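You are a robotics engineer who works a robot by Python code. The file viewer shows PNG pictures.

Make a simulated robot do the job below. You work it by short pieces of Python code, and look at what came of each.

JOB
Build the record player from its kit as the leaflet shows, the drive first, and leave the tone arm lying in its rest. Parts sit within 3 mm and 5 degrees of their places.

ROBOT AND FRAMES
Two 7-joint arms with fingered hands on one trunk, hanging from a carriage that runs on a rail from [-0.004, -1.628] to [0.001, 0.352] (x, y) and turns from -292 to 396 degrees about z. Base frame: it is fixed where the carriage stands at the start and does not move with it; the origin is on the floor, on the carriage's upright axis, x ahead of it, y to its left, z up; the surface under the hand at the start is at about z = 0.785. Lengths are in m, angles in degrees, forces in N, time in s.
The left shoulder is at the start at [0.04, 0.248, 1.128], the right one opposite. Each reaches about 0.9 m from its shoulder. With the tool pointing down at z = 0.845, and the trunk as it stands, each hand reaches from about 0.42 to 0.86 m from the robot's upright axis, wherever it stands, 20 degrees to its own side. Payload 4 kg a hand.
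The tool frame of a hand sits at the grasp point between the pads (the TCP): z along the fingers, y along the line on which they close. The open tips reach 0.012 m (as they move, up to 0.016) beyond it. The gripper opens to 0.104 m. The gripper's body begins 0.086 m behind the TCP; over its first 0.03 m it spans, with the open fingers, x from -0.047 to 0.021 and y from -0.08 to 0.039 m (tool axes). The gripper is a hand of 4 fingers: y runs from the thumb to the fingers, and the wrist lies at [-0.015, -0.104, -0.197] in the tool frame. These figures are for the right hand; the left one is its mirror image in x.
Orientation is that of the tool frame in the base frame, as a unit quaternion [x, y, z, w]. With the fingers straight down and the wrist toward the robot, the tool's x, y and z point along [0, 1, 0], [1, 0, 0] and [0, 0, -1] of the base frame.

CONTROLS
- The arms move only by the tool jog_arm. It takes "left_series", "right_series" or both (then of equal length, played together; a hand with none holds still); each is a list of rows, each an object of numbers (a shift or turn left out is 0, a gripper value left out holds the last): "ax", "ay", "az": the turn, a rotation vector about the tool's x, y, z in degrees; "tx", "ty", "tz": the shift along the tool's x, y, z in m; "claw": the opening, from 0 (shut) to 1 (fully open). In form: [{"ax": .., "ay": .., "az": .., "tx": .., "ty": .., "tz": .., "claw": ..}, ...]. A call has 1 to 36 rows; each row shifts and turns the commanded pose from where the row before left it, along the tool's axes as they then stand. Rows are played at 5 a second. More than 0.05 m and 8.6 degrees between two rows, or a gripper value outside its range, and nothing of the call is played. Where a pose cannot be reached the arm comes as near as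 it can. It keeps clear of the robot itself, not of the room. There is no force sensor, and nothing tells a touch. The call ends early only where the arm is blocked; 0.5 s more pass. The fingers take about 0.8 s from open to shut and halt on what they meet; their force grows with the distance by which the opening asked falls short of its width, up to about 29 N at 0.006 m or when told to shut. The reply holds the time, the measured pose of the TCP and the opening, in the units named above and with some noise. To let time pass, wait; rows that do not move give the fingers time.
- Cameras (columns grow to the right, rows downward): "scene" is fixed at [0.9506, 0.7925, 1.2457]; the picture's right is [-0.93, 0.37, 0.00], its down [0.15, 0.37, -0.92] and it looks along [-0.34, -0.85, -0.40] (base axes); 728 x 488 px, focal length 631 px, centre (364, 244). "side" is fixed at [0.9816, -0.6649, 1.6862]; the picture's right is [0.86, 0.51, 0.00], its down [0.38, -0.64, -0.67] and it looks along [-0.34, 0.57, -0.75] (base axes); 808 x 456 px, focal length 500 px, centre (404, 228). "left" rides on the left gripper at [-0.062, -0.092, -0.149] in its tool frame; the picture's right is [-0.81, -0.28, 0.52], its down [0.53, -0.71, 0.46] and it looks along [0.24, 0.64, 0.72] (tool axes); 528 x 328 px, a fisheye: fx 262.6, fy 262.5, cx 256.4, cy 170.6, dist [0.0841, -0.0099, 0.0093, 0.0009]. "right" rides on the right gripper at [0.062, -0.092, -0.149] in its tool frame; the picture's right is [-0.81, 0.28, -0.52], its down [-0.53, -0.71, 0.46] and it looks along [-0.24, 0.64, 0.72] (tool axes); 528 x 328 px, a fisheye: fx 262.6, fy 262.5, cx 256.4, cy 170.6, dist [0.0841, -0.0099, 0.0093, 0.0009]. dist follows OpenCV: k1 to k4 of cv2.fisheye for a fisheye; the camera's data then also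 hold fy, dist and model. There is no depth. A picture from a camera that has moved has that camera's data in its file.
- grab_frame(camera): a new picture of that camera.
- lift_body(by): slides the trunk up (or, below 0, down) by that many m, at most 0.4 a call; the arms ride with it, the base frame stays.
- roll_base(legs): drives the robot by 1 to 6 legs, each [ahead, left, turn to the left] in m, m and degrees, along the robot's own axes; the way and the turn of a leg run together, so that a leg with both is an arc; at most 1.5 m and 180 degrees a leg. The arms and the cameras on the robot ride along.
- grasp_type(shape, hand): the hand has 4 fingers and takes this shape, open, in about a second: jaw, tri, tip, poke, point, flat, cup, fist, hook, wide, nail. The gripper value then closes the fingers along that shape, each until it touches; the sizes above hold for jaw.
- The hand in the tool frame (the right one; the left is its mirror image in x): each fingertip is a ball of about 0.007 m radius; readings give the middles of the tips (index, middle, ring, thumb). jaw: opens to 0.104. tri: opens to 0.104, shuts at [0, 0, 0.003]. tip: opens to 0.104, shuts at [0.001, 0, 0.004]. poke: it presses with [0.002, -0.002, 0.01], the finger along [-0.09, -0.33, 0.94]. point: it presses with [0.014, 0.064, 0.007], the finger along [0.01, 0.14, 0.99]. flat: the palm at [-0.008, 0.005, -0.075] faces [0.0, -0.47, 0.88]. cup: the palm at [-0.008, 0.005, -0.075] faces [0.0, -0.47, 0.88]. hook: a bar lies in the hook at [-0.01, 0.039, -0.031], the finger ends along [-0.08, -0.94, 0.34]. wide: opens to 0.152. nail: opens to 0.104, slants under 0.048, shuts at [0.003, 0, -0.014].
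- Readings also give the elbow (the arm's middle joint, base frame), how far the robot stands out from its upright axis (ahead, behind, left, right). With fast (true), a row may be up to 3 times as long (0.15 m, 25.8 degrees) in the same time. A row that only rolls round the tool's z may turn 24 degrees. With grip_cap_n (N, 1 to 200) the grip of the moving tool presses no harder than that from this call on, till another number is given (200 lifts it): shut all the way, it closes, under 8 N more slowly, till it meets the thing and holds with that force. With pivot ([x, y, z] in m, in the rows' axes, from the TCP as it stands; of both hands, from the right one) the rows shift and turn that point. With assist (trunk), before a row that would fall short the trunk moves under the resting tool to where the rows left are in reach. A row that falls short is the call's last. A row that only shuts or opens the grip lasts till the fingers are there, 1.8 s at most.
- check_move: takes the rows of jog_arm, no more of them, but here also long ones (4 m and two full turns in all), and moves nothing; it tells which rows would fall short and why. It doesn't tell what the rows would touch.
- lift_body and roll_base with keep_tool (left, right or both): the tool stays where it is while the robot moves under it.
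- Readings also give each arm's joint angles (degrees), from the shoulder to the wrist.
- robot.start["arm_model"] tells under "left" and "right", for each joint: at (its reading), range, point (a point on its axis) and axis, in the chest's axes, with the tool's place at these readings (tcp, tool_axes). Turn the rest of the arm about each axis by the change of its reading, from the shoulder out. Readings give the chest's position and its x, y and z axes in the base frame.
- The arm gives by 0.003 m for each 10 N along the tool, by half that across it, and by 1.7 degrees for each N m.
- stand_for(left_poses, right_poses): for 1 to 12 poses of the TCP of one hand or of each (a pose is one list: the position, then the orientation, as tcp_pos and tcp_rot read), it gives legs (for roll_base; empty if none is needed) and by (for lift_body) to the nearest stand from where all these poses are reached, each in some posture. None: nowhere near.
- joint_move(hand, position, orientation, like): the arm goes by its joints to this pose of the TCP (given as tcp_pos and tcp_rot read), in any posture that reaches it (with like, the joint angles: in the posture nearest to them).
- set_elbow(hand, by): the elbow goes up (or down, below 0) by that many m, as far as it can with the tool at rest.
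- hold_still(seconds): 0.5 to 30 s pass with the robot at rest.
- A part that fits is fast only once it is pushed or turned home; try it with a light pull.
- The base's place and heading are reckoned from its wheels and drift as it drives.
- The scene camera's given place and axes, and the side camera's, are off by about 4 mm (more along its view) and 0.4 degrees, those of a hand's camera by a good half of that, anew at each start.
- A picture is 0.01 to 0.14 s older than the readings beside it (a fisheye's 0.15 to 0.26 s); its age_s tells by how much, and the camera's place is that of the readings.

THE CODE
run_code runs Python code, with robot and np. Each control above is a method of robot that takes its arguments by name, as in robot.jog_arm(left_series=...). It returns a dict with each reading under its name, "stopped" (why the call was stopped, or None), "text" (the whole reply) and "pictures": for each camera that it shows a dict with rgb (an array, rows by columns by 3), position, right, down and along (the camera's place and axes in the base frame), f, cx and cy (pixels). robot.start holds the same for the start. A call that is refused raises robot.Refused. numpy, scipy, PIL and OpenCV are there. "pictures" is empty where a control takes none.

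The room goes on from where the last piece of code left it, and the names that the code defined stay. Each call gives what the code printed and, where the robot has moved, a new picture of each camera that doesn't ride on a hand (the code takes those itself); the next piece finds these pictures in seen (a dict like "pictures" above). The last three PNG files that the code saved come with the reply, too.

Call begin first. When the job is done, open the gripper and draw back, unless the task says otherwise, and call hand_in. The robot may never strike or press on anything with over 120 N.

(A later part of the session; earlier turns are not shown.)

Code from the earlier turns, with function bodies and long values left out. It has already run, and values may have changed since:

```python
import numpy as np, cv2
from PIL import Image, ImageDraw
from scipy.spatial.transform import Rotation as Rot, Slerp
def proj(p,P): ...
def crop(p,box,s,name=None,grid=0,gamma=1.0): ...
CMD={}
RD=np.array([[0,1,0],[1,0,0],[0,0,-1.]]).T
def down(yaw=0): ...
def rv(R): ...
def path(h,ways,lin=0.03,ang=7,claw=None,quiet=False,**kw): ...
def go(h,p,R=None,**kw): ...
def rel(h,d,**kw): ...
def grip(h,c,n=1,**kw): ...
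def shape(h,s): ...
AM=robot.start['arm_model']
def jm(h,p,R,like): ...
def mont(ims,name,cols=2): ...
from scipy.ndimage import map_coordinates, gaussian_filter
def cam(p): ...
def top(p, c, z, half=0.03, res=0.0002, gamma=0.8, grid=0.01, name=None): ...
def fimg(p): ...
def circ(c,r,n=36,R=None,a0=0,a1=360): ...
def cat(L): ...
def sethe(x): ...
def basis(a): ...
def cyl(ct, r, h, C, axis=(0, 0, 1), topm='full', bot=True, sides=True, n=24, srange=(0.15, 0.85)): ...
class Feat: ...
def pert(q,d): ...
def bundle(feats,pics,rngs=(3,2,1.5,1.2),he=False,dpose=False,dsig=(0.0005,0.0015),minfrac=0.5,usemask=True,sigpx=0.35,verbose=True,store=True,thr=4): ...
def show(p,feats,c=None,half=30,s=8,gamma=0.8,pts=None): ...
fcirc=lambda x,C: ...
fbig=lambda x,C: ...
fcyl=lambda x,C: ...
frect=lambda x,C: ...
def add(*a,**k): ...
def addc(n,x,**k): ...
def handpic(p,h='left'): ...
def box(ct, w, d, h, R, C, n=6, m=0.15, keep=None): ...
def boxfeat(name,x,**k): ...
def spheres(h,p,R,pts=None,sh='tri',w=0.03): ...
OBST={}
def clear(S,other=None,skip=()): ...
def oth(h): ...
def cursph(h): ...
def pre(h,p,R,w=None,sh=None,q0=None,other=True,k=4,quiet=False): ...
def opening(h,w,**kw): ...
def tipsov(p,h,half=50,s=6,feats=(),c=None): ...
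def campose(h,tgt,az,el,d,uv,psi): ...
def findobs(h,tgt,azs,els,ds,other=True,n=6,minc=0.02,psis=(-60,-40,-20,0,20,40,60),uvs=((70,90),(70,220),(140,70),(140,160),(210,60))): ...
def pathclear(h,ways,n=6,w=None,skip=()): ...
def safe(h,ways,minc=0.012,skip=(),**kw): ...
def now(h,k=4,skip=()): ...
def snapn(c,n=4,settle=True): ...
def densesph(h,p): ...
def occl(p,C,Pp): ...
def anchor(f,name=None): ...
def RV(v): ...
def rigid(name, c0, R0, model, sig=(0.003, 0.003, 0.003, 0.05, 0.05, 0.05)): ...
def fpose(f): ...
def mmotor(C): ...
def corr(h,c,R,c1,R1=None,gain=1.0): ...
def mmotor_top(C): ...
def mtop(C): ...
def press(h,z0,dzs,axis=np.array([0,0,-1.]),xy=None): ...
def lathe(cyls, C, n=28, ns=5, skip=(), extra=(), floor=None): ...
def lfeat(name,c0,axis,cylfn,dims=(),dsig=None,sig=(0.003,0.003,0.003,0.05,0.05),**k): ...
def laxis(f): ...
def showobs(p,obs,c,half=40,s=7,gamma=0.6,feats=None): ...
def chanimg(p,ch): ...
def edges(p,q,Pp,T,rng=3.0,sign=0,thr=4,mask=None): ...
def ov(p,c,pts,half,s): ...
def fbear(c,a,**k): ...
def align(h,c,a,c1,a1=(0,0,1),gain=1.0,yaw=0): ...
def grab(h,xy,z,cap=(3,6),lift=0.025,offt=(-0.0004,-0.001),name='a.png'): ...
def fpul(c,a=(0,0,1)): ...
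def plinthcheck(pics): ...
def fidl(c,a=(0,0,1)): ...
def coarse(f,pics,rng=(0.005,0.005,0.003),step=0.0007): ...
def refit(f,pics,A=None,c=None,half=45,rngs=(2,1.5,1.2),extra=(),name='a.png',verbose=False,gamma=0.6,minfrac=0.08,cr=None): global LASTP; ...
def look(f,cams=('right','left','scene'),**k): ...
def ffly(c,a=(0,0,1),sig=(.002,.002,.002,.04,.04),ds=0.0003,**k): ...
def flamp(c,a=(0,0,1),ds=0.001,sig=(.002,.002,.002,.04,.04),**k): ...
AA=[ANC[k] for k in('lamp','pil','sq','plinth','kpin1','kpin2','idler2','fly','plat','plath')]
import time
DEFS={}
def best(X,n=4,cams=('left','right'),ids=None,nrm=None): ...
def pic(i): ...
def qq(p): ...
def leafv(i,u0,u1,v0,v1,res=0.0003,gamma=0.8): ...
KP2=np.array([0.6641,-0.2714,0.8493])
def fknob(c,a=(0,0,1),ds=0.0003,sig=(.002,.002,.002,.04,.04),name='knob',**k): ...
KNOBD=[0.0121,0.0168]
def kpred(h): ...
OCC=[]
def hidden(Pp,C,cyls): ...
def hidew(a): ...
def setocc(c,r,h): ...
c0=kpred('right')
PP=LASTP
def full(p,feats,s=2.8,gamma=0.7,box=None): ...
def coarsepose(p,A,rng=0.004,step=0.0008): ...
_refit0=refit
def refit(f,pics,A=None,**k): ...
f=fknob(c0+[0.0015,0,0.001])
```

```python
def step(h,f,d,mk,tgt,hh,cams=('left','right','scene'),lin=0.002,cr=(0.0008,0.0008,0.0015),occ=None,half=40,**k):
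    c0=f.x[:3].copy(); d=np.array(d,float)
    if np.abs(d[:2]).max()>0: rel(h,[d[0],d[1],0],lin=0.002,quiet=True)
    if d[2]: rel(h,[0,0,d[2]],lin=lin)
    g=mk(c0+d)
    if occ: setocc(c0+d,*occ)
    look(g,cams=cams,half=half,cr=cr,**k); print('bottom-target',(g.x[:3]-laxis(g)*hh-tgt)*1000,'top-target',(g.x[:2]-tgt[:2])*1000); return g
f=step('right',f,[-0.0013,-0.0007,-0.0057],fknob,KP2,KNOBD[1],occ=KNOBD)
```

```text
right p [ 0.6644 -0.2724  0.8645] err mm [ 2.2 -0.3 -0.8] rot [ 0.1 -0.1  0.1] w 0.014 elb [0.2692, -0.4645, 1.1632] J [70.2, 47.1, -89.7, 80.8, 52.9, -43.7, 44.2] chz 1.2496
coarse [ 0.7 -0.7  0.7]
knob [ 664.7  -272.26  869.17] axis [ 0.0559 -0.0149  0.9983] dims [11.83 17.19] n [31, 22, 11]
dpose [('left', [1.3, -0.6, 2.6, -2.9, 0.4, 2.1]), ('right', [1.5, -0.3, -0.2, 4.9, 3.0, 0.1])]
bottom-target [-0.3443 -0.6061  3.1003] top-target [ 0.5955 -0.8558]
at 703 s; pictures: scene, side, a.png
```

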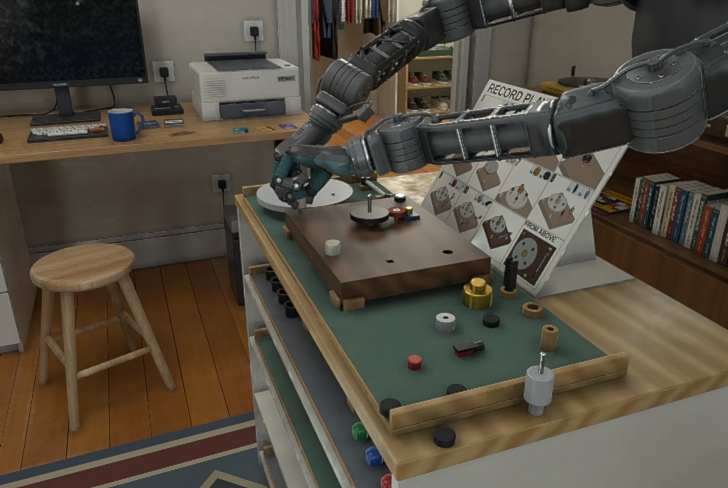

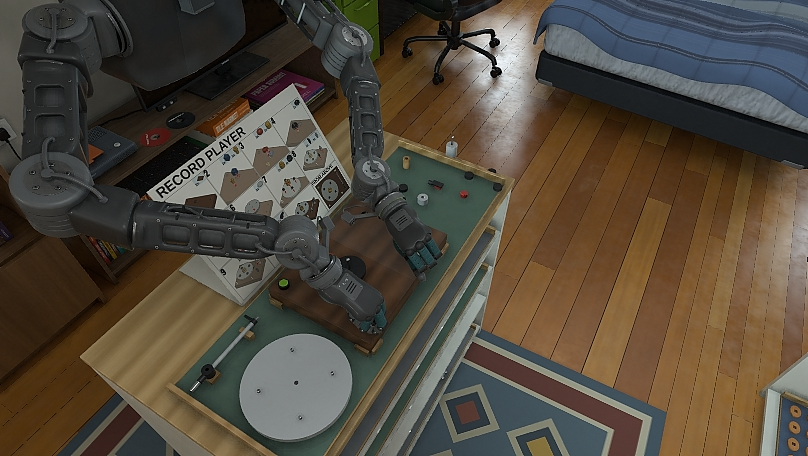

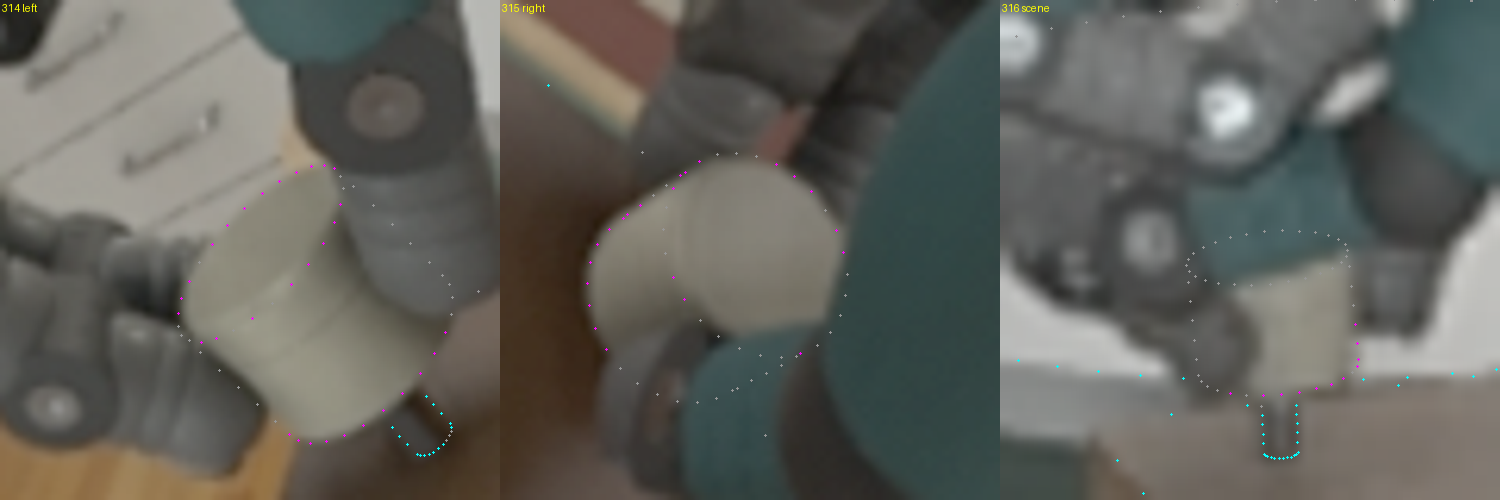

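```python
f=step('right',f,[0.0,0.0005,-0.0075],fknob,KP2,KNOBD[1],occ=KNOBD,lin=0.001,cr=(0.0008,0.0008,0.004))
```

```text
right p [ 0.6645 -0.2718  0.8583] err mm [ 2.3 -0.2  0.5] rot [ 0.1 -0.1  0.1] w 0.014 elb [0.2716, -0.4625, 1.1629] J [69.5, 46.6, -89.8, 79.9, 52.4, -43.1, 44.4] chz 1.2496
coarse [ 0.7  0.  -0.7]
knob [ 665.72 -272.17  861.38] axis [ 0.0687 -0.0216  0.9974] dims [11.83 17.33] n [32, 23, 23]
dpose [('left', [1.7, -0.6, 2.3, -3.5, 0.8, 3.1]), ('right', [1.5, -0.4, 0.7, 2.1, 4.1, -0.0])]
bottom-target [ 0.4663 -0.4036 -4.6736] top-target [ 1.6205 -0.7672]
at 706 s; pictures: scene, side, a.png
```

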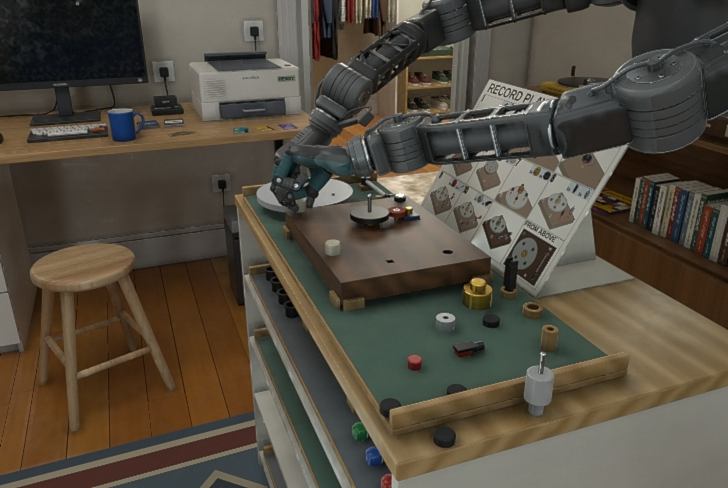

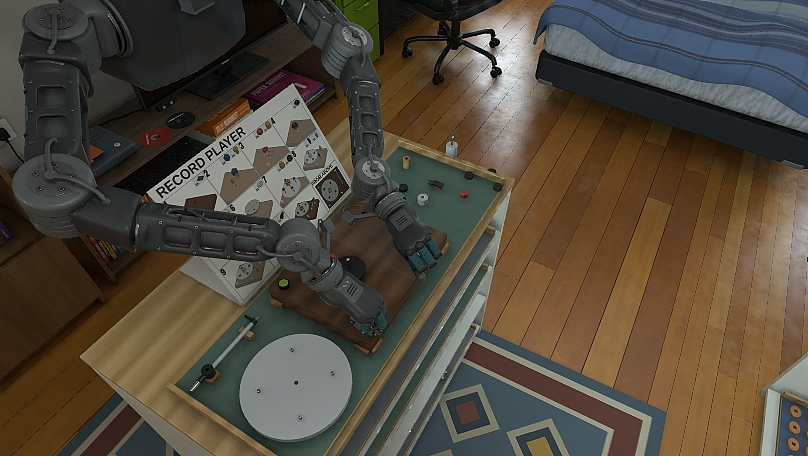

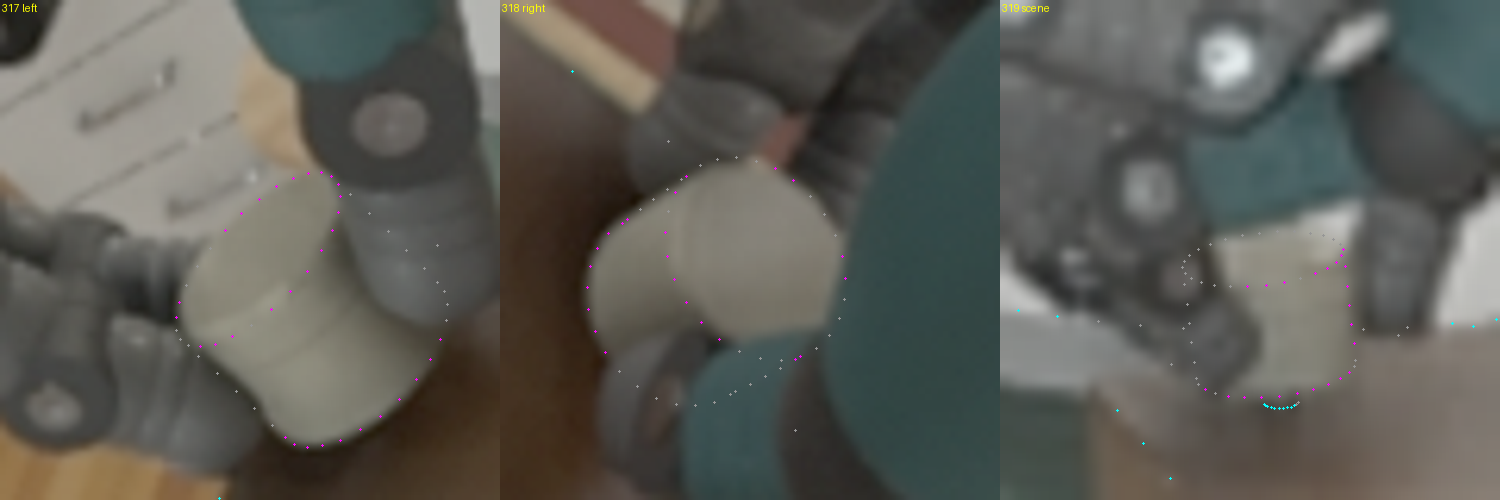

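```python
rel('right',[-0.0006,0.0002,-0.004],lin=0.001)
opening('right',0.024); opening('right',0.031)
f=fknob(np.r_[KP2[:2],0.8562]); setocc(f.x,*KNOBD)
look(f,cams=('left','right','scene'),half=40,cr=(0.001,0.001,0.003))
```

```text
right p [ 0.6632 -0.2713  0.8536] err mm [ 1.6  0.1 -0.2] rot [ 0.1 -0.2  0.1] w 0.0161 elb [0.2691, -0.4613, 1.161] J [69.0, 46.4, -89.8, 79.7, 51.8, -42.7, 44.8] chz 1.2496
right width 0.0242 tips [[0.0087, 0.0193, 0.0044], [-0.0081, 0.0199, 0.003], [-0.025, -0.007, -0.0562], [0.0006, -0.0193, 0.0032]] None
right width 0.0306 tips [[0.0091, 0.0232, 0.0034], [-0.0083, 0.0233, 0.0038], [-0.025, -0.007, -0.0562], [0.0001, -0.0236, 0.0031]] None
coarse [ 0.  -0.7 -0.7]
knob [ 664.68 -272.05  855.39] axis [0.0136 0.0005 0.9999] dims [12.22 16.82] n [51, 49, 37]
dpose [('left', [1.6, -0.4, 2.4, -4.0, 1.2, 3.3]), ('right', [1.1, 0.4, -0.5, 3.2, 3.0, -0.7])]
at 712 s; pictures: scene, side, a.png
```

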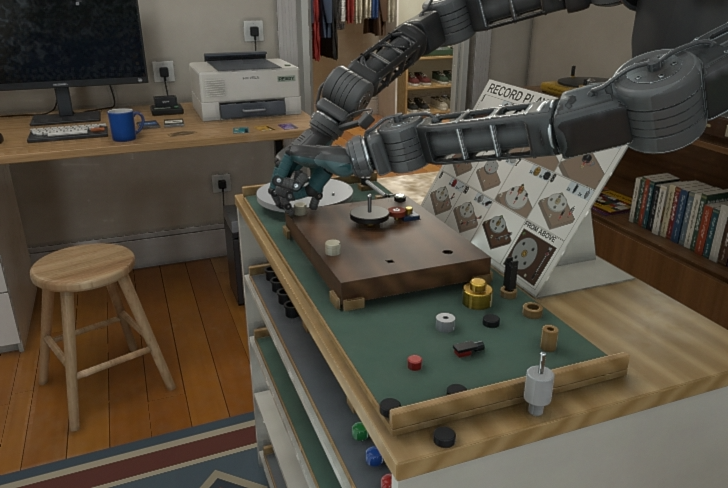

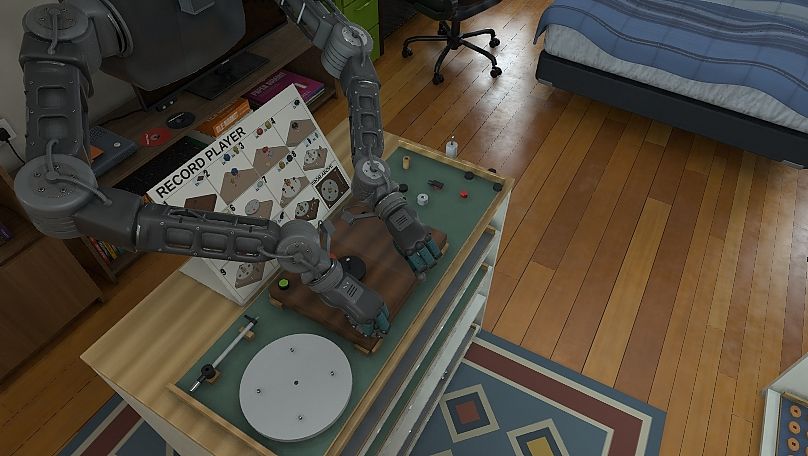

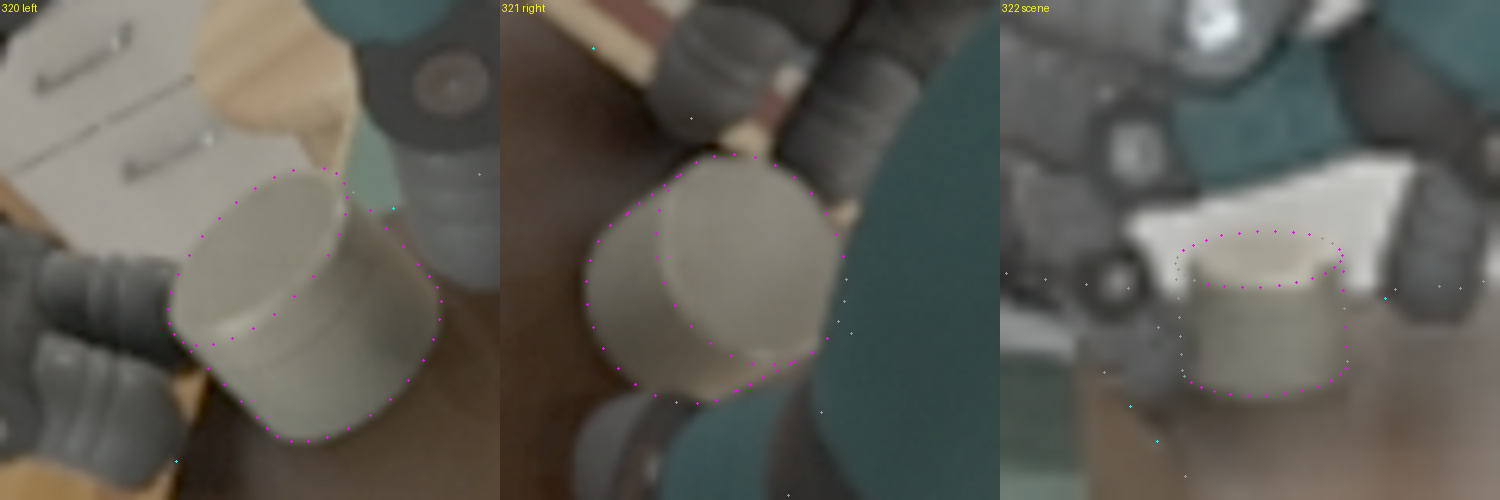

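```python
def home(h,xy,zt,dzs=(0,0.003,0.005,0.007,0.0085),up=0.028):
    rel(h,[0,0,max(0.001,zt+0.024-CMD[h][0][2])],lin=0.008,quiet=True)
    grip(h,0.1,n=3); grip(h,0,n=3,grip_cap_n=8)
    go(h,[xy[0],xy[1],zt+0.016],lin=0.005,quiet=True)
    press(h,zt+0.012,dzs)
    go(h,[xy[0],xy[1],zt+up],lin=0.006,quiet=True)
home('right',KP2[:2]+[-0.0006,-0.0003],0.8557)
opening('right',0.02); opening('right',0.032)
go('right',[KP2[0]-0.0006,KP2[1],0.8535],lin=0.006)
grip('right',0,n=3,grip_cap_n=2.5)
rel('right',[0,0,0.004],lin=0.001)
f=fknob(np.r_[KP2[:2],0.858]); 
look(f,cams=('left','scene'),half=40,cr=(0.001,0.001,0.004))
rel('right',[0,0,-0.002],lin=0.001); opening('right',0.024); opening('right',0.032)
rel('right',[0,0,0.045],lin=0.008)
f=fknob(np.r_[KP2[:2],0.856]); look(f,cams=('left','right','scene'),half=40,name='b.png')
```

```text
right width 0.01 tips [[0.0079, 0.0117, 0.0038], [-0.0073, 0.012, 0.0039], [-0.0245, -0.0075, -0.0556], [0.0002, -0.0127, 0.0028]] None
right width 0.0 tips [[0.0078, 0.0037, 0.0037], [-0.0087, 0.0032, 0.0038], [-0.0242, -0.0071, -0.0595], [0.0001, -0.0026, 0.003]] None
dz 0.0 err [2.  1.5 1.2] fk [2.  2.7 2.6] rot [ 0.2 -0.1  0.1] tips [[9.0, 4.2, 3.8], [-8.7, 3.2, 3.8], [0.1, -2.6, 3.0]] w 0.0
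dz 3.0 err [1.6 1.4 4.8] fk [2.6 1.8 5.5] rot [ 0.2 -0.1 -0.1] tips [[9.0, 4.2, 3.8], [-9.0, 3.9, 3.8], [0.1, -2.6, 3.0]] w 0.0
dz 5.0 err [1.8 1.4 6.8] fk [2.3 3.1 6.6] rot [ 0.3 -0.1 -0.1] tips [[9.0, 4.2, 3.8], [-9.0, 3.9, 3.8], [0.1, -2.6, 3.0]] w 0.0
dz 7.0 err [2.1 1.4 8.8] fk [3.2 1.6 9.1] rot [ 0.4 -0.2  0. ] tips [[9.0, 4.2, 3.8], [-9.0, 3.9, 3.8], [0.1, -2.6, 3.0]] w 0.0
dz 8.5 err [ 3.  1. 10.] fk [ 3.4  2.1 10.4] rot [ 0.4 -0.1  0.1] tips [[9.0, 4.2, 3.8], [-9.0, 2.9, 2.5], [0.1, -2.6, 3.0]] w 0.0
right width 0.0197 tips [[0.0088, 0.017, 0.0039], [-0.0096, 0.0177, 0.0037], [-0.0253, -0.0072, -0.0548], [-0.0002, -0.019, 0.0032]] None
right width 0.0299 tips [[0.0091, 0.0218, 0.0039], [-0.0088, 0.0226, 0.0045], [-0.0253, -0.0072, -0.0548], [0.0005, -0.0237, 0.0031]] None
right p [ 0.6639 -0.2702  0.8537] err mm [0.4 1.2 0.2] rot [ 0.   0.  -0.1] w 0.03 elb [0.2699, -0.4633, 1.16] J [69.4, 46.4, -89.9, 79.6, 52.3, -42.8, 44.4] chz 1.247
right width 0.0159 tips [[0.0088, 0.0157, 0.0044], [-0.0086, 0.0164, 0.0037], [-0.0247, -0.0054, -0.0594], [0.0, -0.0173, 0.0035]] None
right p [ 0.6646 -0.2712  0.8559] err mm [ 1.1  0.2 -1.6] rot [ 0.1  0.1 -0.1] w 0.0155 elb [0.2712, -0.4631, 1.1623] J [69.5, 46.4, -89.8, 79.6, 52.5, -43.1, 44.3] chz 1.2469
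coarse [ 0.   0.  -2.1]
knob [ 664.94 -272.12  855.42] axis [0.0059 0.0012 1.    ] dims [12.1  16.96] n [32, 32]
dpose [('left', [1.1, -1.0, 2.0, -2.7, 0.4, 2.1])]
right p [ 0.6647 -0.2713  0.8559] err mm [1.2 0.1 0.4] rot [ 0.   0.  -0.1] w 0.0149 elb [0.2717, -0.4621, 1.1612] J [69.4, 46.5, -89.7, 79.7, 52.3, -43.0, 44.4] chz 1.2469
right width 0.0244 tips [[0.0091, 0.0185, 0.0035], [-0.0093, 0.0195, 0.0041], [-0.0248, -0.0072, -0.056], [-0.0005, -0.0208, 0.0027]] None
right width 0.0305 tips [[0.0094, 0.0231, 0.0036], [-0.0087, 0.0233, 0.0041], [-0.0248, -0.0072, -0.056], [0.0003, -0.0242, 0.0031]] None
right p [ 0.6648 -0.2716  0.9002] err mm [ 1.3 -0.2 -0.3] rot [ 0.   0.  -0.1] w 0.0305 elb [0.2681, -0.4711, 1.1768] J [72.5, 48.6, -87.7, 83.6, 55.1, -47.7, 42.6] chz 1.2469
knob [ 664.55 -271.49  856.01] axis [0.0061 0.0089 0.9999] dims [12.04 17.08] n [52, 43, 44]
dpose [('left', [1.6, -0.6, 2.4, -3.1, 3.1, 2.5]), ('right', [1.7, -0.4, -0.2, 5.6, 2.0, -0.4])]
at 736 s; pictures: scene, side, a.png, b.png
```

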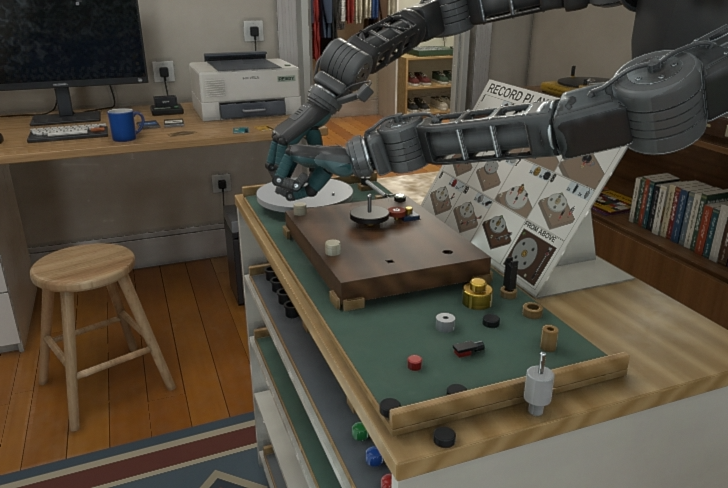

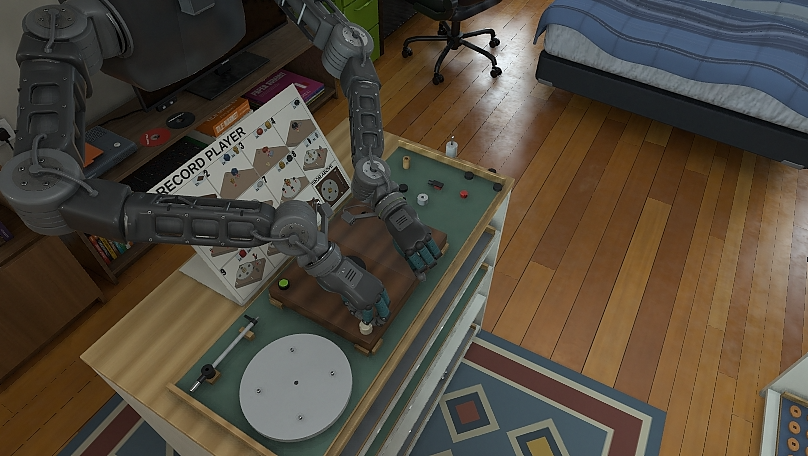

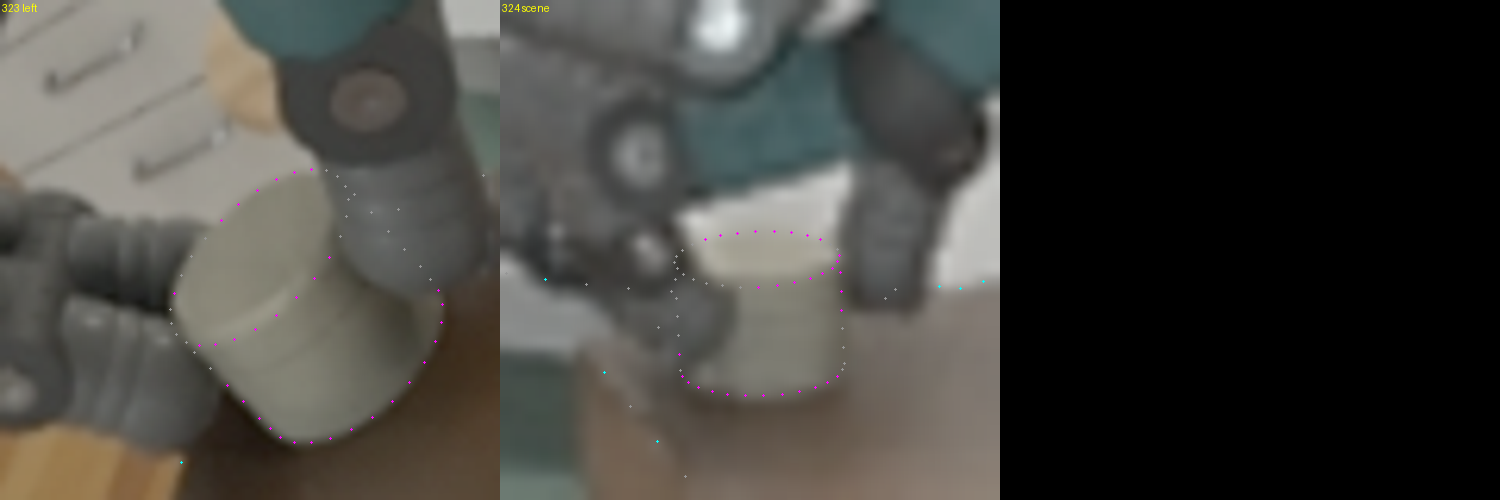

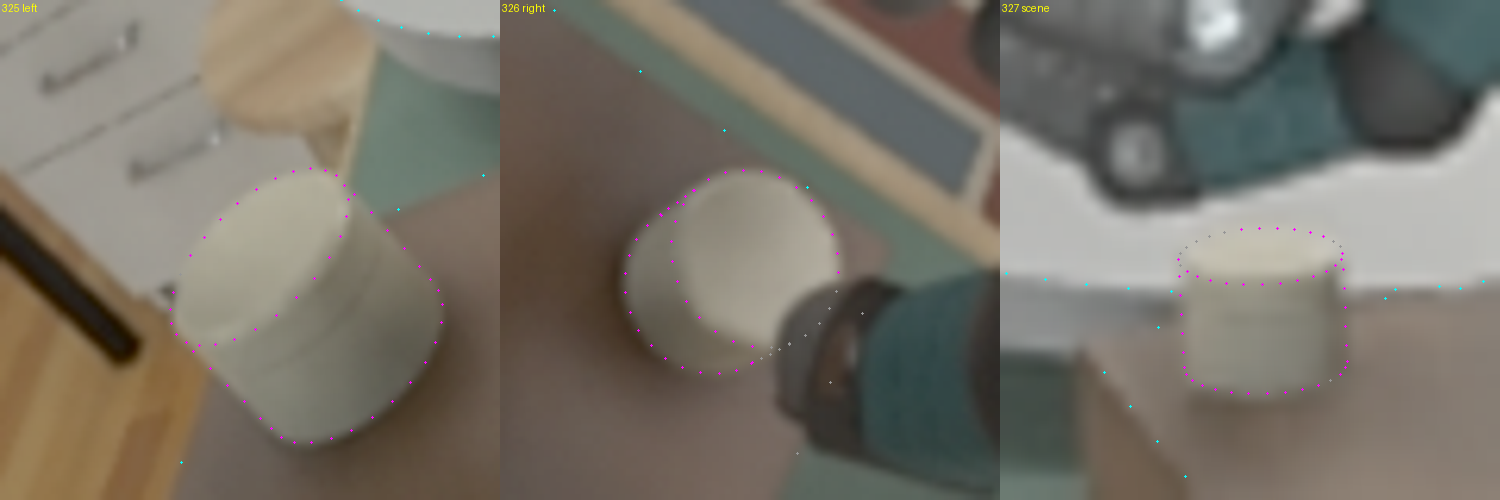

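```python
OBST['knobB']=(0.6644,-0.2715,0.012,0.83,0.856); del OBST['kpin2']; OCC[:]=[]
AA[:]=[a for a in AA if a.name!='Akpin2']
g=fknob([0.6645,-0.2716,0.856]); g.x[5:]=[0.01205,0.017]; AA.append(hidew(anchor(g,'AknobB')))
g=lfeat('lampA',[0.46235,-0.2709,0.8479],(0,0,1),[(0.0117,-0.0094,0)]); AA.append(hidew(anchor(g,'AlampA')))
PC=np.array([0.6118,-0.4224,0.8286])
B=best(PC,14); print([(round(a,2),b) for a,b in B])
L=[]
for a,i in B:
    q=qq(pic(i)); d=q['position']-PC; L.append((i,round(np.degrees(np.arctan2(d[1],d[0]))),round(np.degrees(np.arcsin(d[2]/np.linalg.norm(d))))))
print(L)
mont([crop(pic(i),(0,0,528,328),1.4,gamma=0.7) for a,i in B[:4]],'a.png',2)
```

```text
[(np.float64(0.26), 52), (np.float64(0.27), 48), (np.float64(0.3), 49), (np.float64(0.3), 46), (np.float64(0.31), 47), (np.float64(0.36), 302), (np.float64(0.37), 235), (np.float64(0.38), 134), (np.float64(0.38), 140), (np.float64(0.38), 232), (np.float64(0.39), 226), (np.float64(0.39), 229), (np.float64(0.39), 137), (np.float64(0.39), 143)]
[(52, -135, 64), (48, -154, 63), (49, -154, 54), (46, 135, 56), (47, -175, 50), (302, 107, 40), (235, 119, 28), (134, 121, 32), (140, 112, 30), (232, 119, 31), (226, 118, 33), (229, 119, 32), (137, 112, 32), (143, 112, 33)]
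at 736 s; pictures: a.png
```

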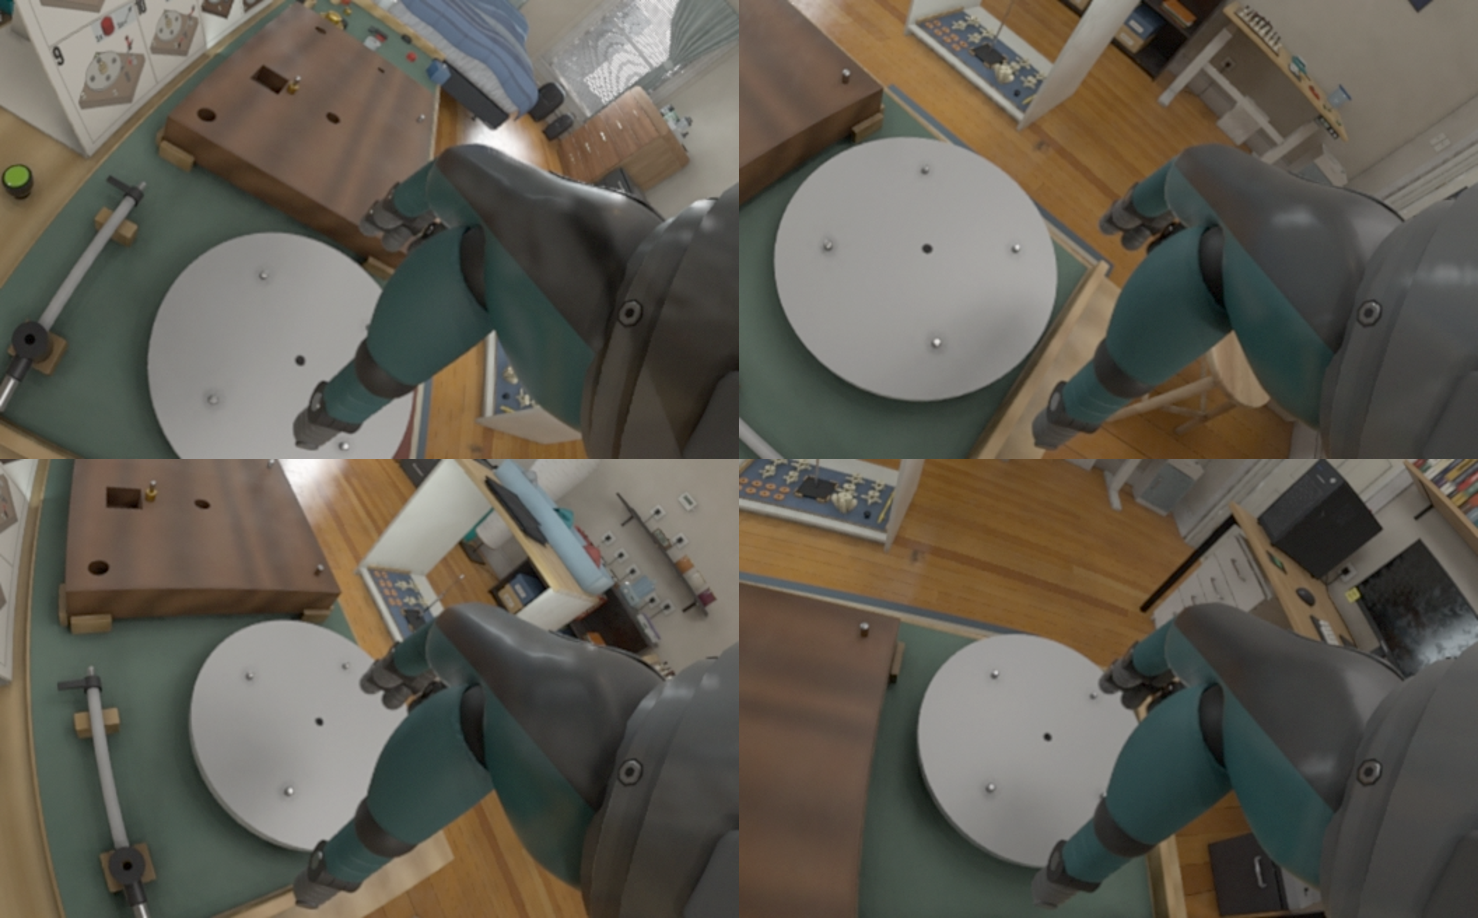

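```python
pL,RL=CMD['left']
safe('left',[(pL+[-0.02,0.07,0.06],None),(np.array([0.62,0.16,1.0]),down(-20))],minc=0.02)
safe('right',[(np.array([0.64,-0.36,0.97]),None)],minc=0.015)
shape('right','fist')
OBST['armtube']=(0.453,-0.42,0.012,0.78,0.822); OBST['armtube2']=(0.453,-0.36,0.02,0.78,0.822); OBST['armtube3']=(0.453,-0.52,0.012,0.78,0.822)
O=findobs('right',np.array([0.6118,-0.4224,0.812]),(-100,-115,-130,-145,-160),(3,6,10),(0.22,0.26,0.3),psis=(-120,-100,-80,-60,-45,-30),n=10,uvs=((100,160),(140,70),(140,160),(210,60),(210,130),(140,250)))
```

```text
path left ikerr 0.0000 [ 77.  46. -81.  98.  60. -60.  36.] flypin 62, knobA 63, fly 75, other 76
left p [0.6211 0.1599 1.0012] err mm [ 1.1 -0.1  1.2] rot [-0.4  0.3 -0. ] w 0.096 elb [0.2821, 0.4593, 1.1968] J [76.8, 46.2, -80.7, 97.3, 60.8, -59.4, 35.8] chz 1.2507
path right ikerr 0.0000 [ 77.  62. -85.  90.  66. -50.  30.] knobB 45, plinth 62, platter 76, fly 101
right p [ 0.642  -0.3612  0.9699] err mm [ 2.  -1.2 -0.1] rot [0.2 0.  0. ] w 0.0305 elb [0.2152, -0.5188, 1.2116] J [75.6, 61.8, -83.4, 89.5, 65.9, -50.3, 29.7] chz 1.2507
right fist 0.0 [[0.0059, -0.0052, -0.0563], [-0.0105, -0.0074, -0.0526], [-0.025, -0.0115, -0.058], [0.021, 0.0234, -0.0212]] None
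at 742 s; pictures: scene, side
```

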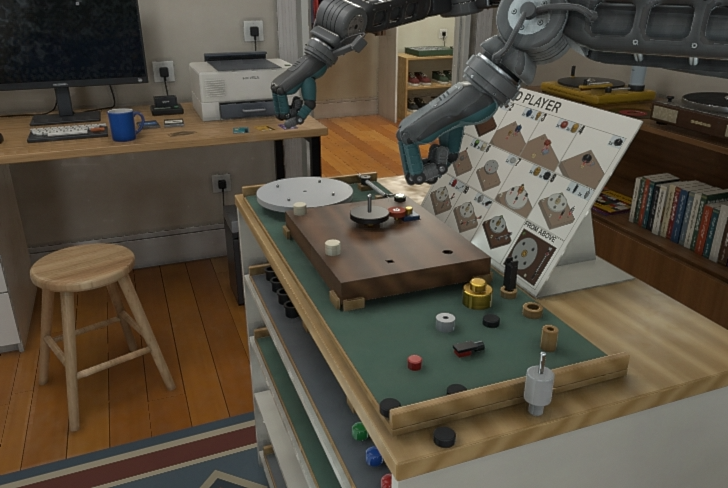

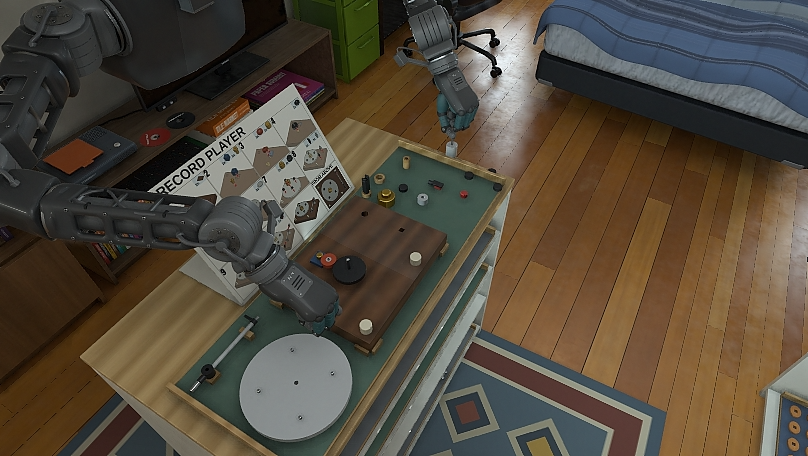

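```python
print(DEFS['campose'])
def findobs2(h,tgt,azs,els,ds,psis,uvs,minc=0.02,n=8,other=True,maxtry=250,key=None):
    O=cursph(oth(h)) if other is True else other; C=[]
    for az in azs:
      for el in els:
        for d in ds:
          for uv in uvs:
            if h=='left': uv=(513-uv[0],uv[1])
            for psi in psis:
                p,R=campose(h,tgt,az,el,d,uv,psi); c=min(clear(spheres(h,p,R,None,'fist'),O).values())
                if c>minc: C.append((el*0.02+d*2+np.linalg.norm(rv(R@CMD[h][1].T))*0.002,az,el,d,uv,psi,p,R))
    C.sort(key=lambda t:t[0]); out=[]; print(len(C))
    for c in C[:maxtry]:
        s,cl=pre(h,c[6],c[7],sh='fist',other=O,quiet=True); lo,hi=np.array(AM[h]['range']).T
        mg=min((s[0]-lo).min(),(hi-s[0]).min())
        if s[1]<0.001 and s[2]<0.5 and min(cl.values())>minc and mg>6 and s[0][5]<-12:
            print(len(out),c[1:6],c[6],np.round(s[0]),', '.join('%s %.0f'%(a,b*1000) for a,b in sorted(cl.items(),key=lambda t:t[1])[:3])); out.append((c[6],c[7]))
            if len(out)>=n: break
    return out
t0=time.time()
O=findobs2('right',np.array([0.6118,-0.4224,0.812]),(-100,-115,-130,-145,-160),(8,12,16),(0.22,0.27,0.32),psis=(-80,-60,-45,-30),n=10,uvs=((100,160),(140,70),(140,160),(210,60),(140,250)))
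print(time.time()-t0)
```

```text
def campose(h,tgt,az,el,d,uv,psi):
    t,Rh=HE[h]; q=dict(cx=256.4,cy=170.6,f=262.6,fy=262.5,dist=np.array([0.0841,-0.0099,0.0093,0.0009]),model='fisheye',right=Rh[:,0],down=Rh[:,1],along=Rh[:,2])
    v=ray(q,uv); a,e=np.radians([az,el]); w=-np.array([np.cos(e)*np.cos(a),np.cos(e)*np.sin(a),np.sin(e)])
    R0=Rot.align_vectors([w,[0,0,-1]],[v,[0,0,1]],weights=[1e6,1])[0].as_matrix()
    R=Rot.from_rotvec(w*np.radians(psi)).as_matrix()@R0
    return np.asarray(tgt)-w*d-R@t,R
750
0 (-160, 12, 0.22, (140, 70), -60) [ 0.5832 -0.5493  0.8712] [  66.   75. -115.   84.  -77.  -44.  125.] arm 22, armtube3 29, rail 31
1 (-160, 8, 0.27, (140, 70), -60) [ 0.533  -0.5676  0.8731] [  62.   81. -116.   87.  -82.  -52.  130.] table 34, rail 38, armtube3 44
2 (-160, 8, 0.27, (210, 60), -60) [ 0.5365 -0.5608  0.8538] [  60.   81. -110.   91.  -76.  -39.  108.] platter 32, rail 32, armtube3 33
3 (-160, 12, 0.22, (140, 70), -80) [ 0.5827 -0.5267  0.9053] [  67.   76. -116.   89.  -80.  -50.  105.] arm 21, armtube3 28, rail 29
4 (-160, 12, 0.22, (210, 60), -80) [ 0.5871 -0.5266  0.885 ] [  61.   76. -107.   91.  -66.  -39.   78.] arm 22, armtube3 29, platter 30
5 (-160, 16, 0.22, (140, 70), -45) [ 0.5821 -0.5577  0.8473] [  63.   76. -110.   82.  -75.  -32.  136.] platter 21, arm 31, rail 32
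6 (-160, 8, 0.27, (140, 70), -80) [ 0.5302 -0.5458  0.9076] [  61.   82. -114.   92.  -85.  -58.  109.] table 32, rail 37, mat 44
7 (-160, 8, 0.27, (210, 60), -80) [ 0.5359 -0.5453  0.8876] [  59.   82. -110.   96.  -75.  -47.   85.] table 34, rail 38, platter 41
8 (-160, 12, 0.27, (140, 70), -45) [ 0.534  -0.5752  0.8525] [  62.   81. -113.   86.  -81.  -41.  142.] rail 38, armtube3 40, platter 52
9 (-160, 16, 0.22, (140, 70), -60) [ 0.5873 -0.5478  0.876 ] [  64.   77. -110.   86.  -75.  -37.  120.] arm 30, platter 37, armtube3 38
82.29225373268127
at 742 s; pictures: none, as the robot has not moved
```

```python
ids=[46,47,48,49,52,311,325,134,226,302]
pins=[]
mont([top(pic(i),PC,0.8286,half=0.115,res=0.0005,grid=0.05) for i in (48,52,46)],'a.png',3)
mont([crop(pic(325),(420,0,528,90),7,gamma=0.7),show(pic(134),[],c=PC+[0,0.06,0],half=55,s=6.5)],'b.png',2)
```

```text
at 742 s; pictures: a.png, b.png
```

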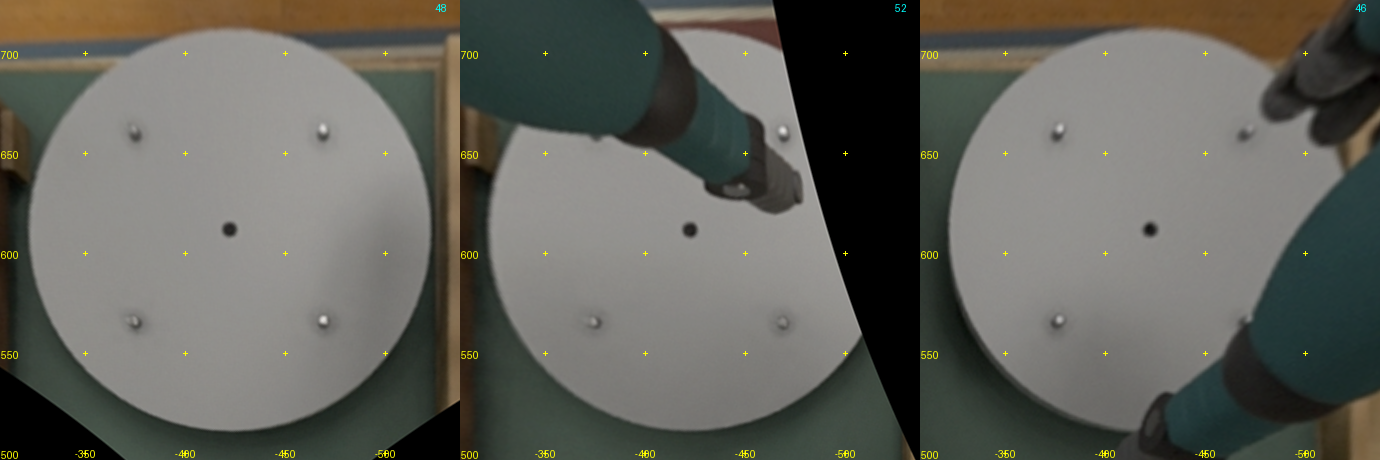

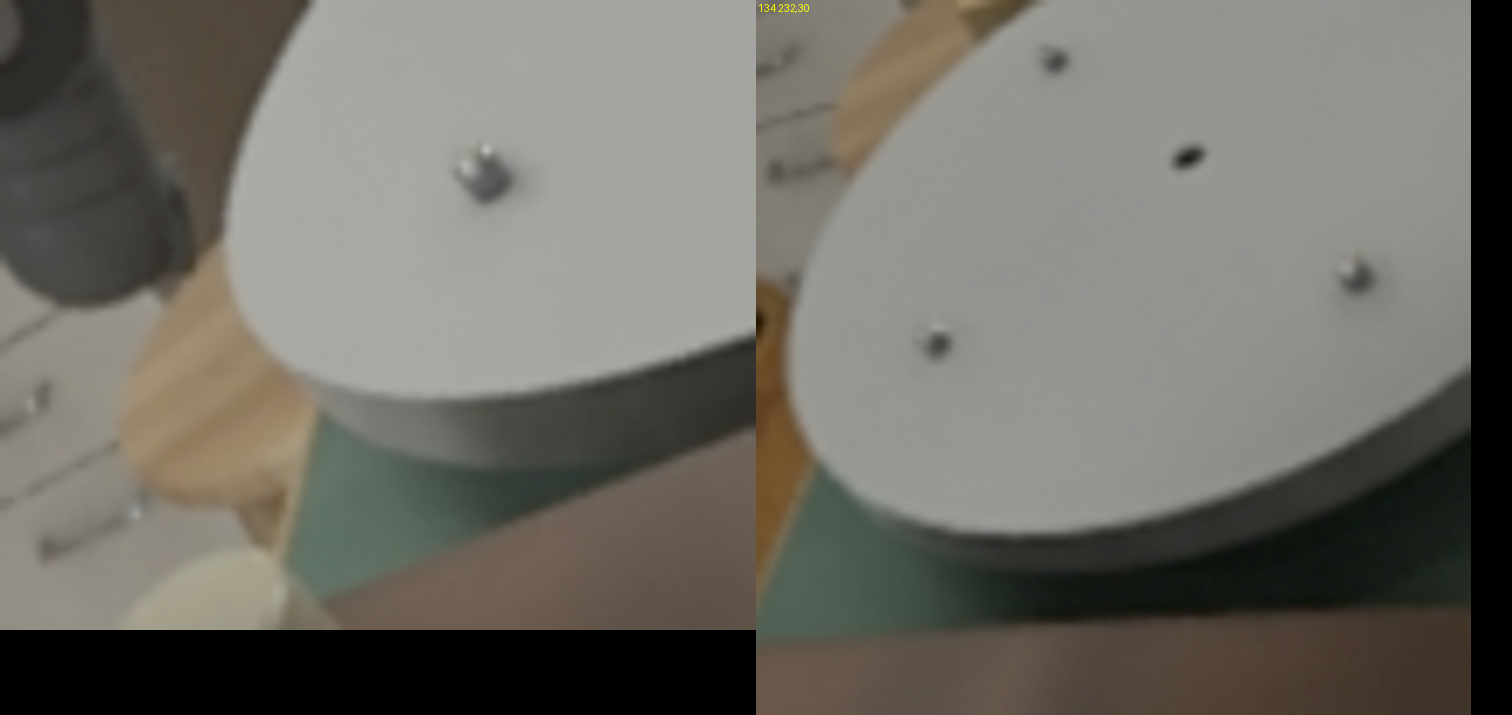

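```python
def platmodel(d):
    # d: r, thick, hole r, pin radius from centre, pin r, pin h ; origin top centre
    def m(C):
        L=[lathe([(d[0],-d[1],0)],C),circ([0,0,0],d[2],16)]
        for k in range(4):
            o=d[3]*np.array([np.cos(np.pi/4+k*np.pi/2),np.sin(np.pi/4+k*np.pi/2),0]); Pp,T=lathe([(d[4],0,d[5])],C-o,ns=2,skip=((0,1),)); L.append((Pp+o,T))
        return cat(L)
    return m
PLD=np.array([0.1004,0.011,0.0034,0.0665,0.0025,0.005])
def fplat(c,rot=(0,0,0),ds=1e-6,sig=(.003,.003,.003,.03,.03,.03),name='platter'):
    def fn(x,C):
        R=RV(x[3:6]); Pl,Tl=platmodel(x[6:])(R.T@(C-x[:3])); return x[:3]+Pl@R.T,Tl@R.T
    f=Feat(name,np.r_[c,rot,PLD],fn,sig=np.r_[sig,np.ones(6)*ds]); f.R0=np.eye(3); return f
f=fplat(PC,ds=0.001,sig=(.001,.001,.001,.005,.005,.02))
pp=[pic(i) for i in (46,47,48,49,52,325,134,226)]
obs=bundle([f],pp,rngs=(2.5,2,1.5,1.2),minfrac=0.05,thr=2.5)
mont([full(pic(i),[f],s=1.4) for i in (48,49,134,325)],'a.png',2)
p,R=O[1]
W=[(np.array([0.58,-0.50,1.0]),Rot.from_rotvec(rv(R@CMD['right'][1].T)*0.5,degrees=True).as_matrix()@CMD['right'][1]),(p+[0,-0.01,0.08],R),(p,R)]
pathclear('right',W,n=8)
print(rv(R@RD.T))
```

```text
platter  [ 611.8  -422.39  828.76   -0.28   -0.73   -1.09  100.34   11.92    3.34   66.18    2.8     5.  ] +- [0.03 0.01 0.05 0.67 0.66 0.73 0.03 0.11 0.05 0.01 0.04 1.  ] views 8 mad 0.14
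path right ikerr 0.0000 [  55.   81. -108.   87.  -83.  -51.  129.] table 34, rail 38, armtube3 44, mat 45
[-39.5239 -48.8517  21.4902]
at 742 s; pictures: a.png
```

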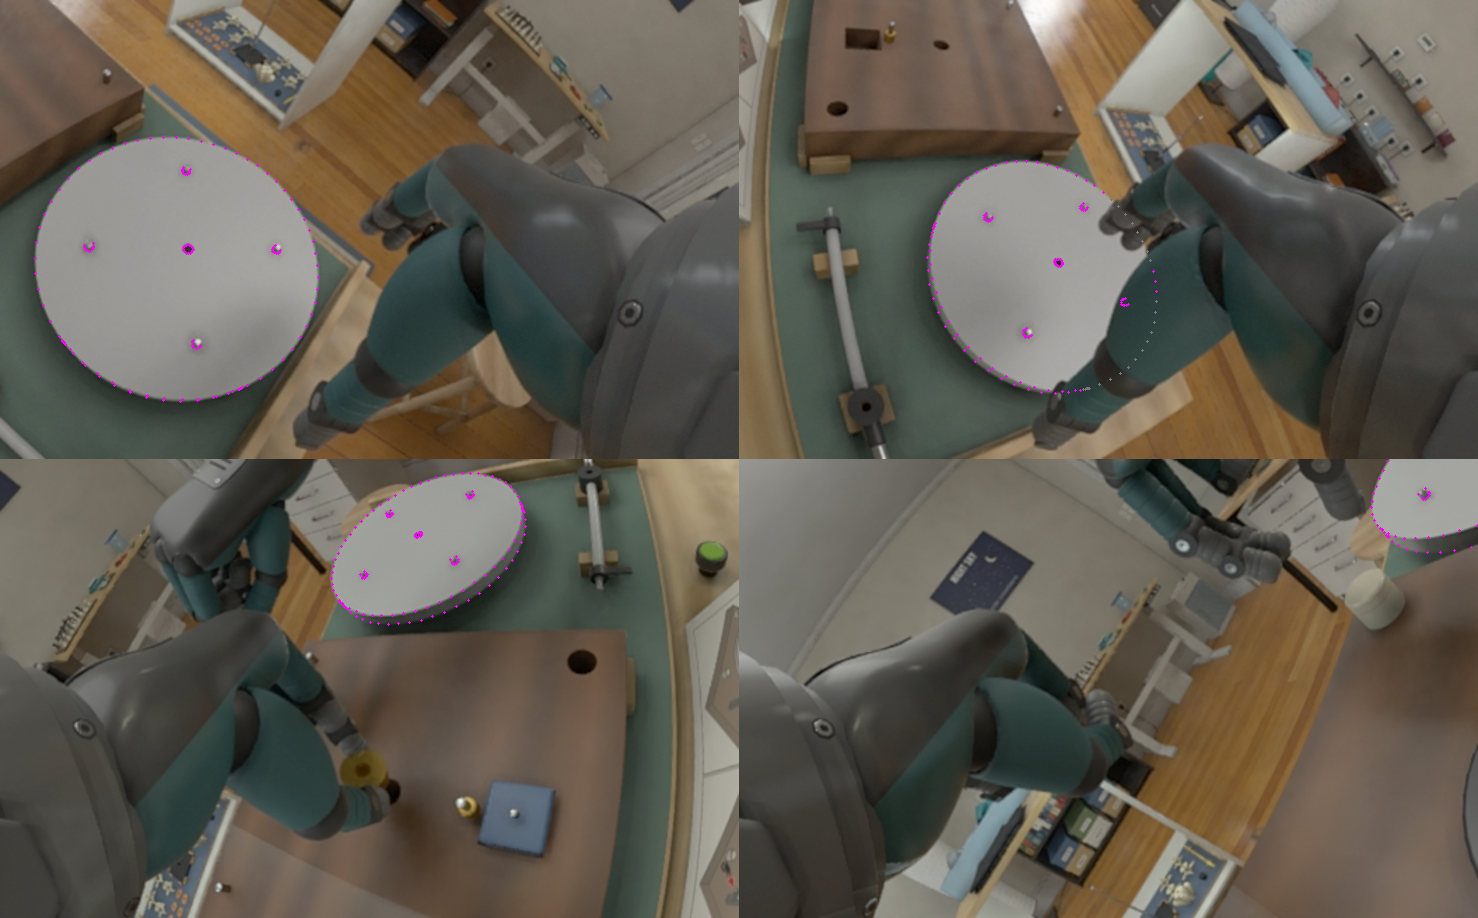

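```python
PLD[:]=[0.10034,0.012,0.00334,0.06618,0.0027,0.005]
path('right',W[:1],lin=0.03,ang=6); pa=snapn('right',3)
path('right',W[1:2],lin=0.03,ang=6); pb=snapn('right',3)
pathclear('right',W[2:]); path('right',W[2:],lin=0.012); pc=snapn('right',4)
mont([crop(p,(0,0,528,328),1.4,gamma=0.7) for p in (pa,pb)],'a.png',2)
crop(pc,(0,0,330,260),4.4,'b.png',gamma=0.55); print(pa['id'],pb['id'],pc['id'])
```

```text
right p [ 0.5821 -0.498   0.9989] err mm [ 2.1  2.  -1.1] rot [0.1 0.1 0.1] w 0.0958 elb [0.0759, -0.5737, 1.238] J [65.5, 88.5, -82.9, 107.1, 26.8, -23.4, 41.0] chz 1.2507
right p [ 0.5355 -0.5775  0.9515] err mm [ 2.5  0.1 -1.6] rot [ 0.3 -0.1  0.3] w 0.0958 elb [0.0516, -0.5753, 1.2341] J [56.0, 92.1, -98.1, 97.9, -85.3, -40.4, 129.2] chz 1.2482
path right ikerr 0.0000 [  51.   81. -102.   88.  -84.  -50.  129.] table 34, rail 38, armtube3 44, mat 45
right p [ 0.535  -0.567   0.8727] err mm [ 2.   0.6 -0.4] rot [0.5 0.  0.3] w 0.0958 elb [0.0904, -0.5656, 1.1931] J [49.6, 81.5, -101.1, 87.7, -84.7, -49.8, 129.8] chz 1.2482
328 329 330
at 749 s; pictures: scene, side, a.png, b.png
```

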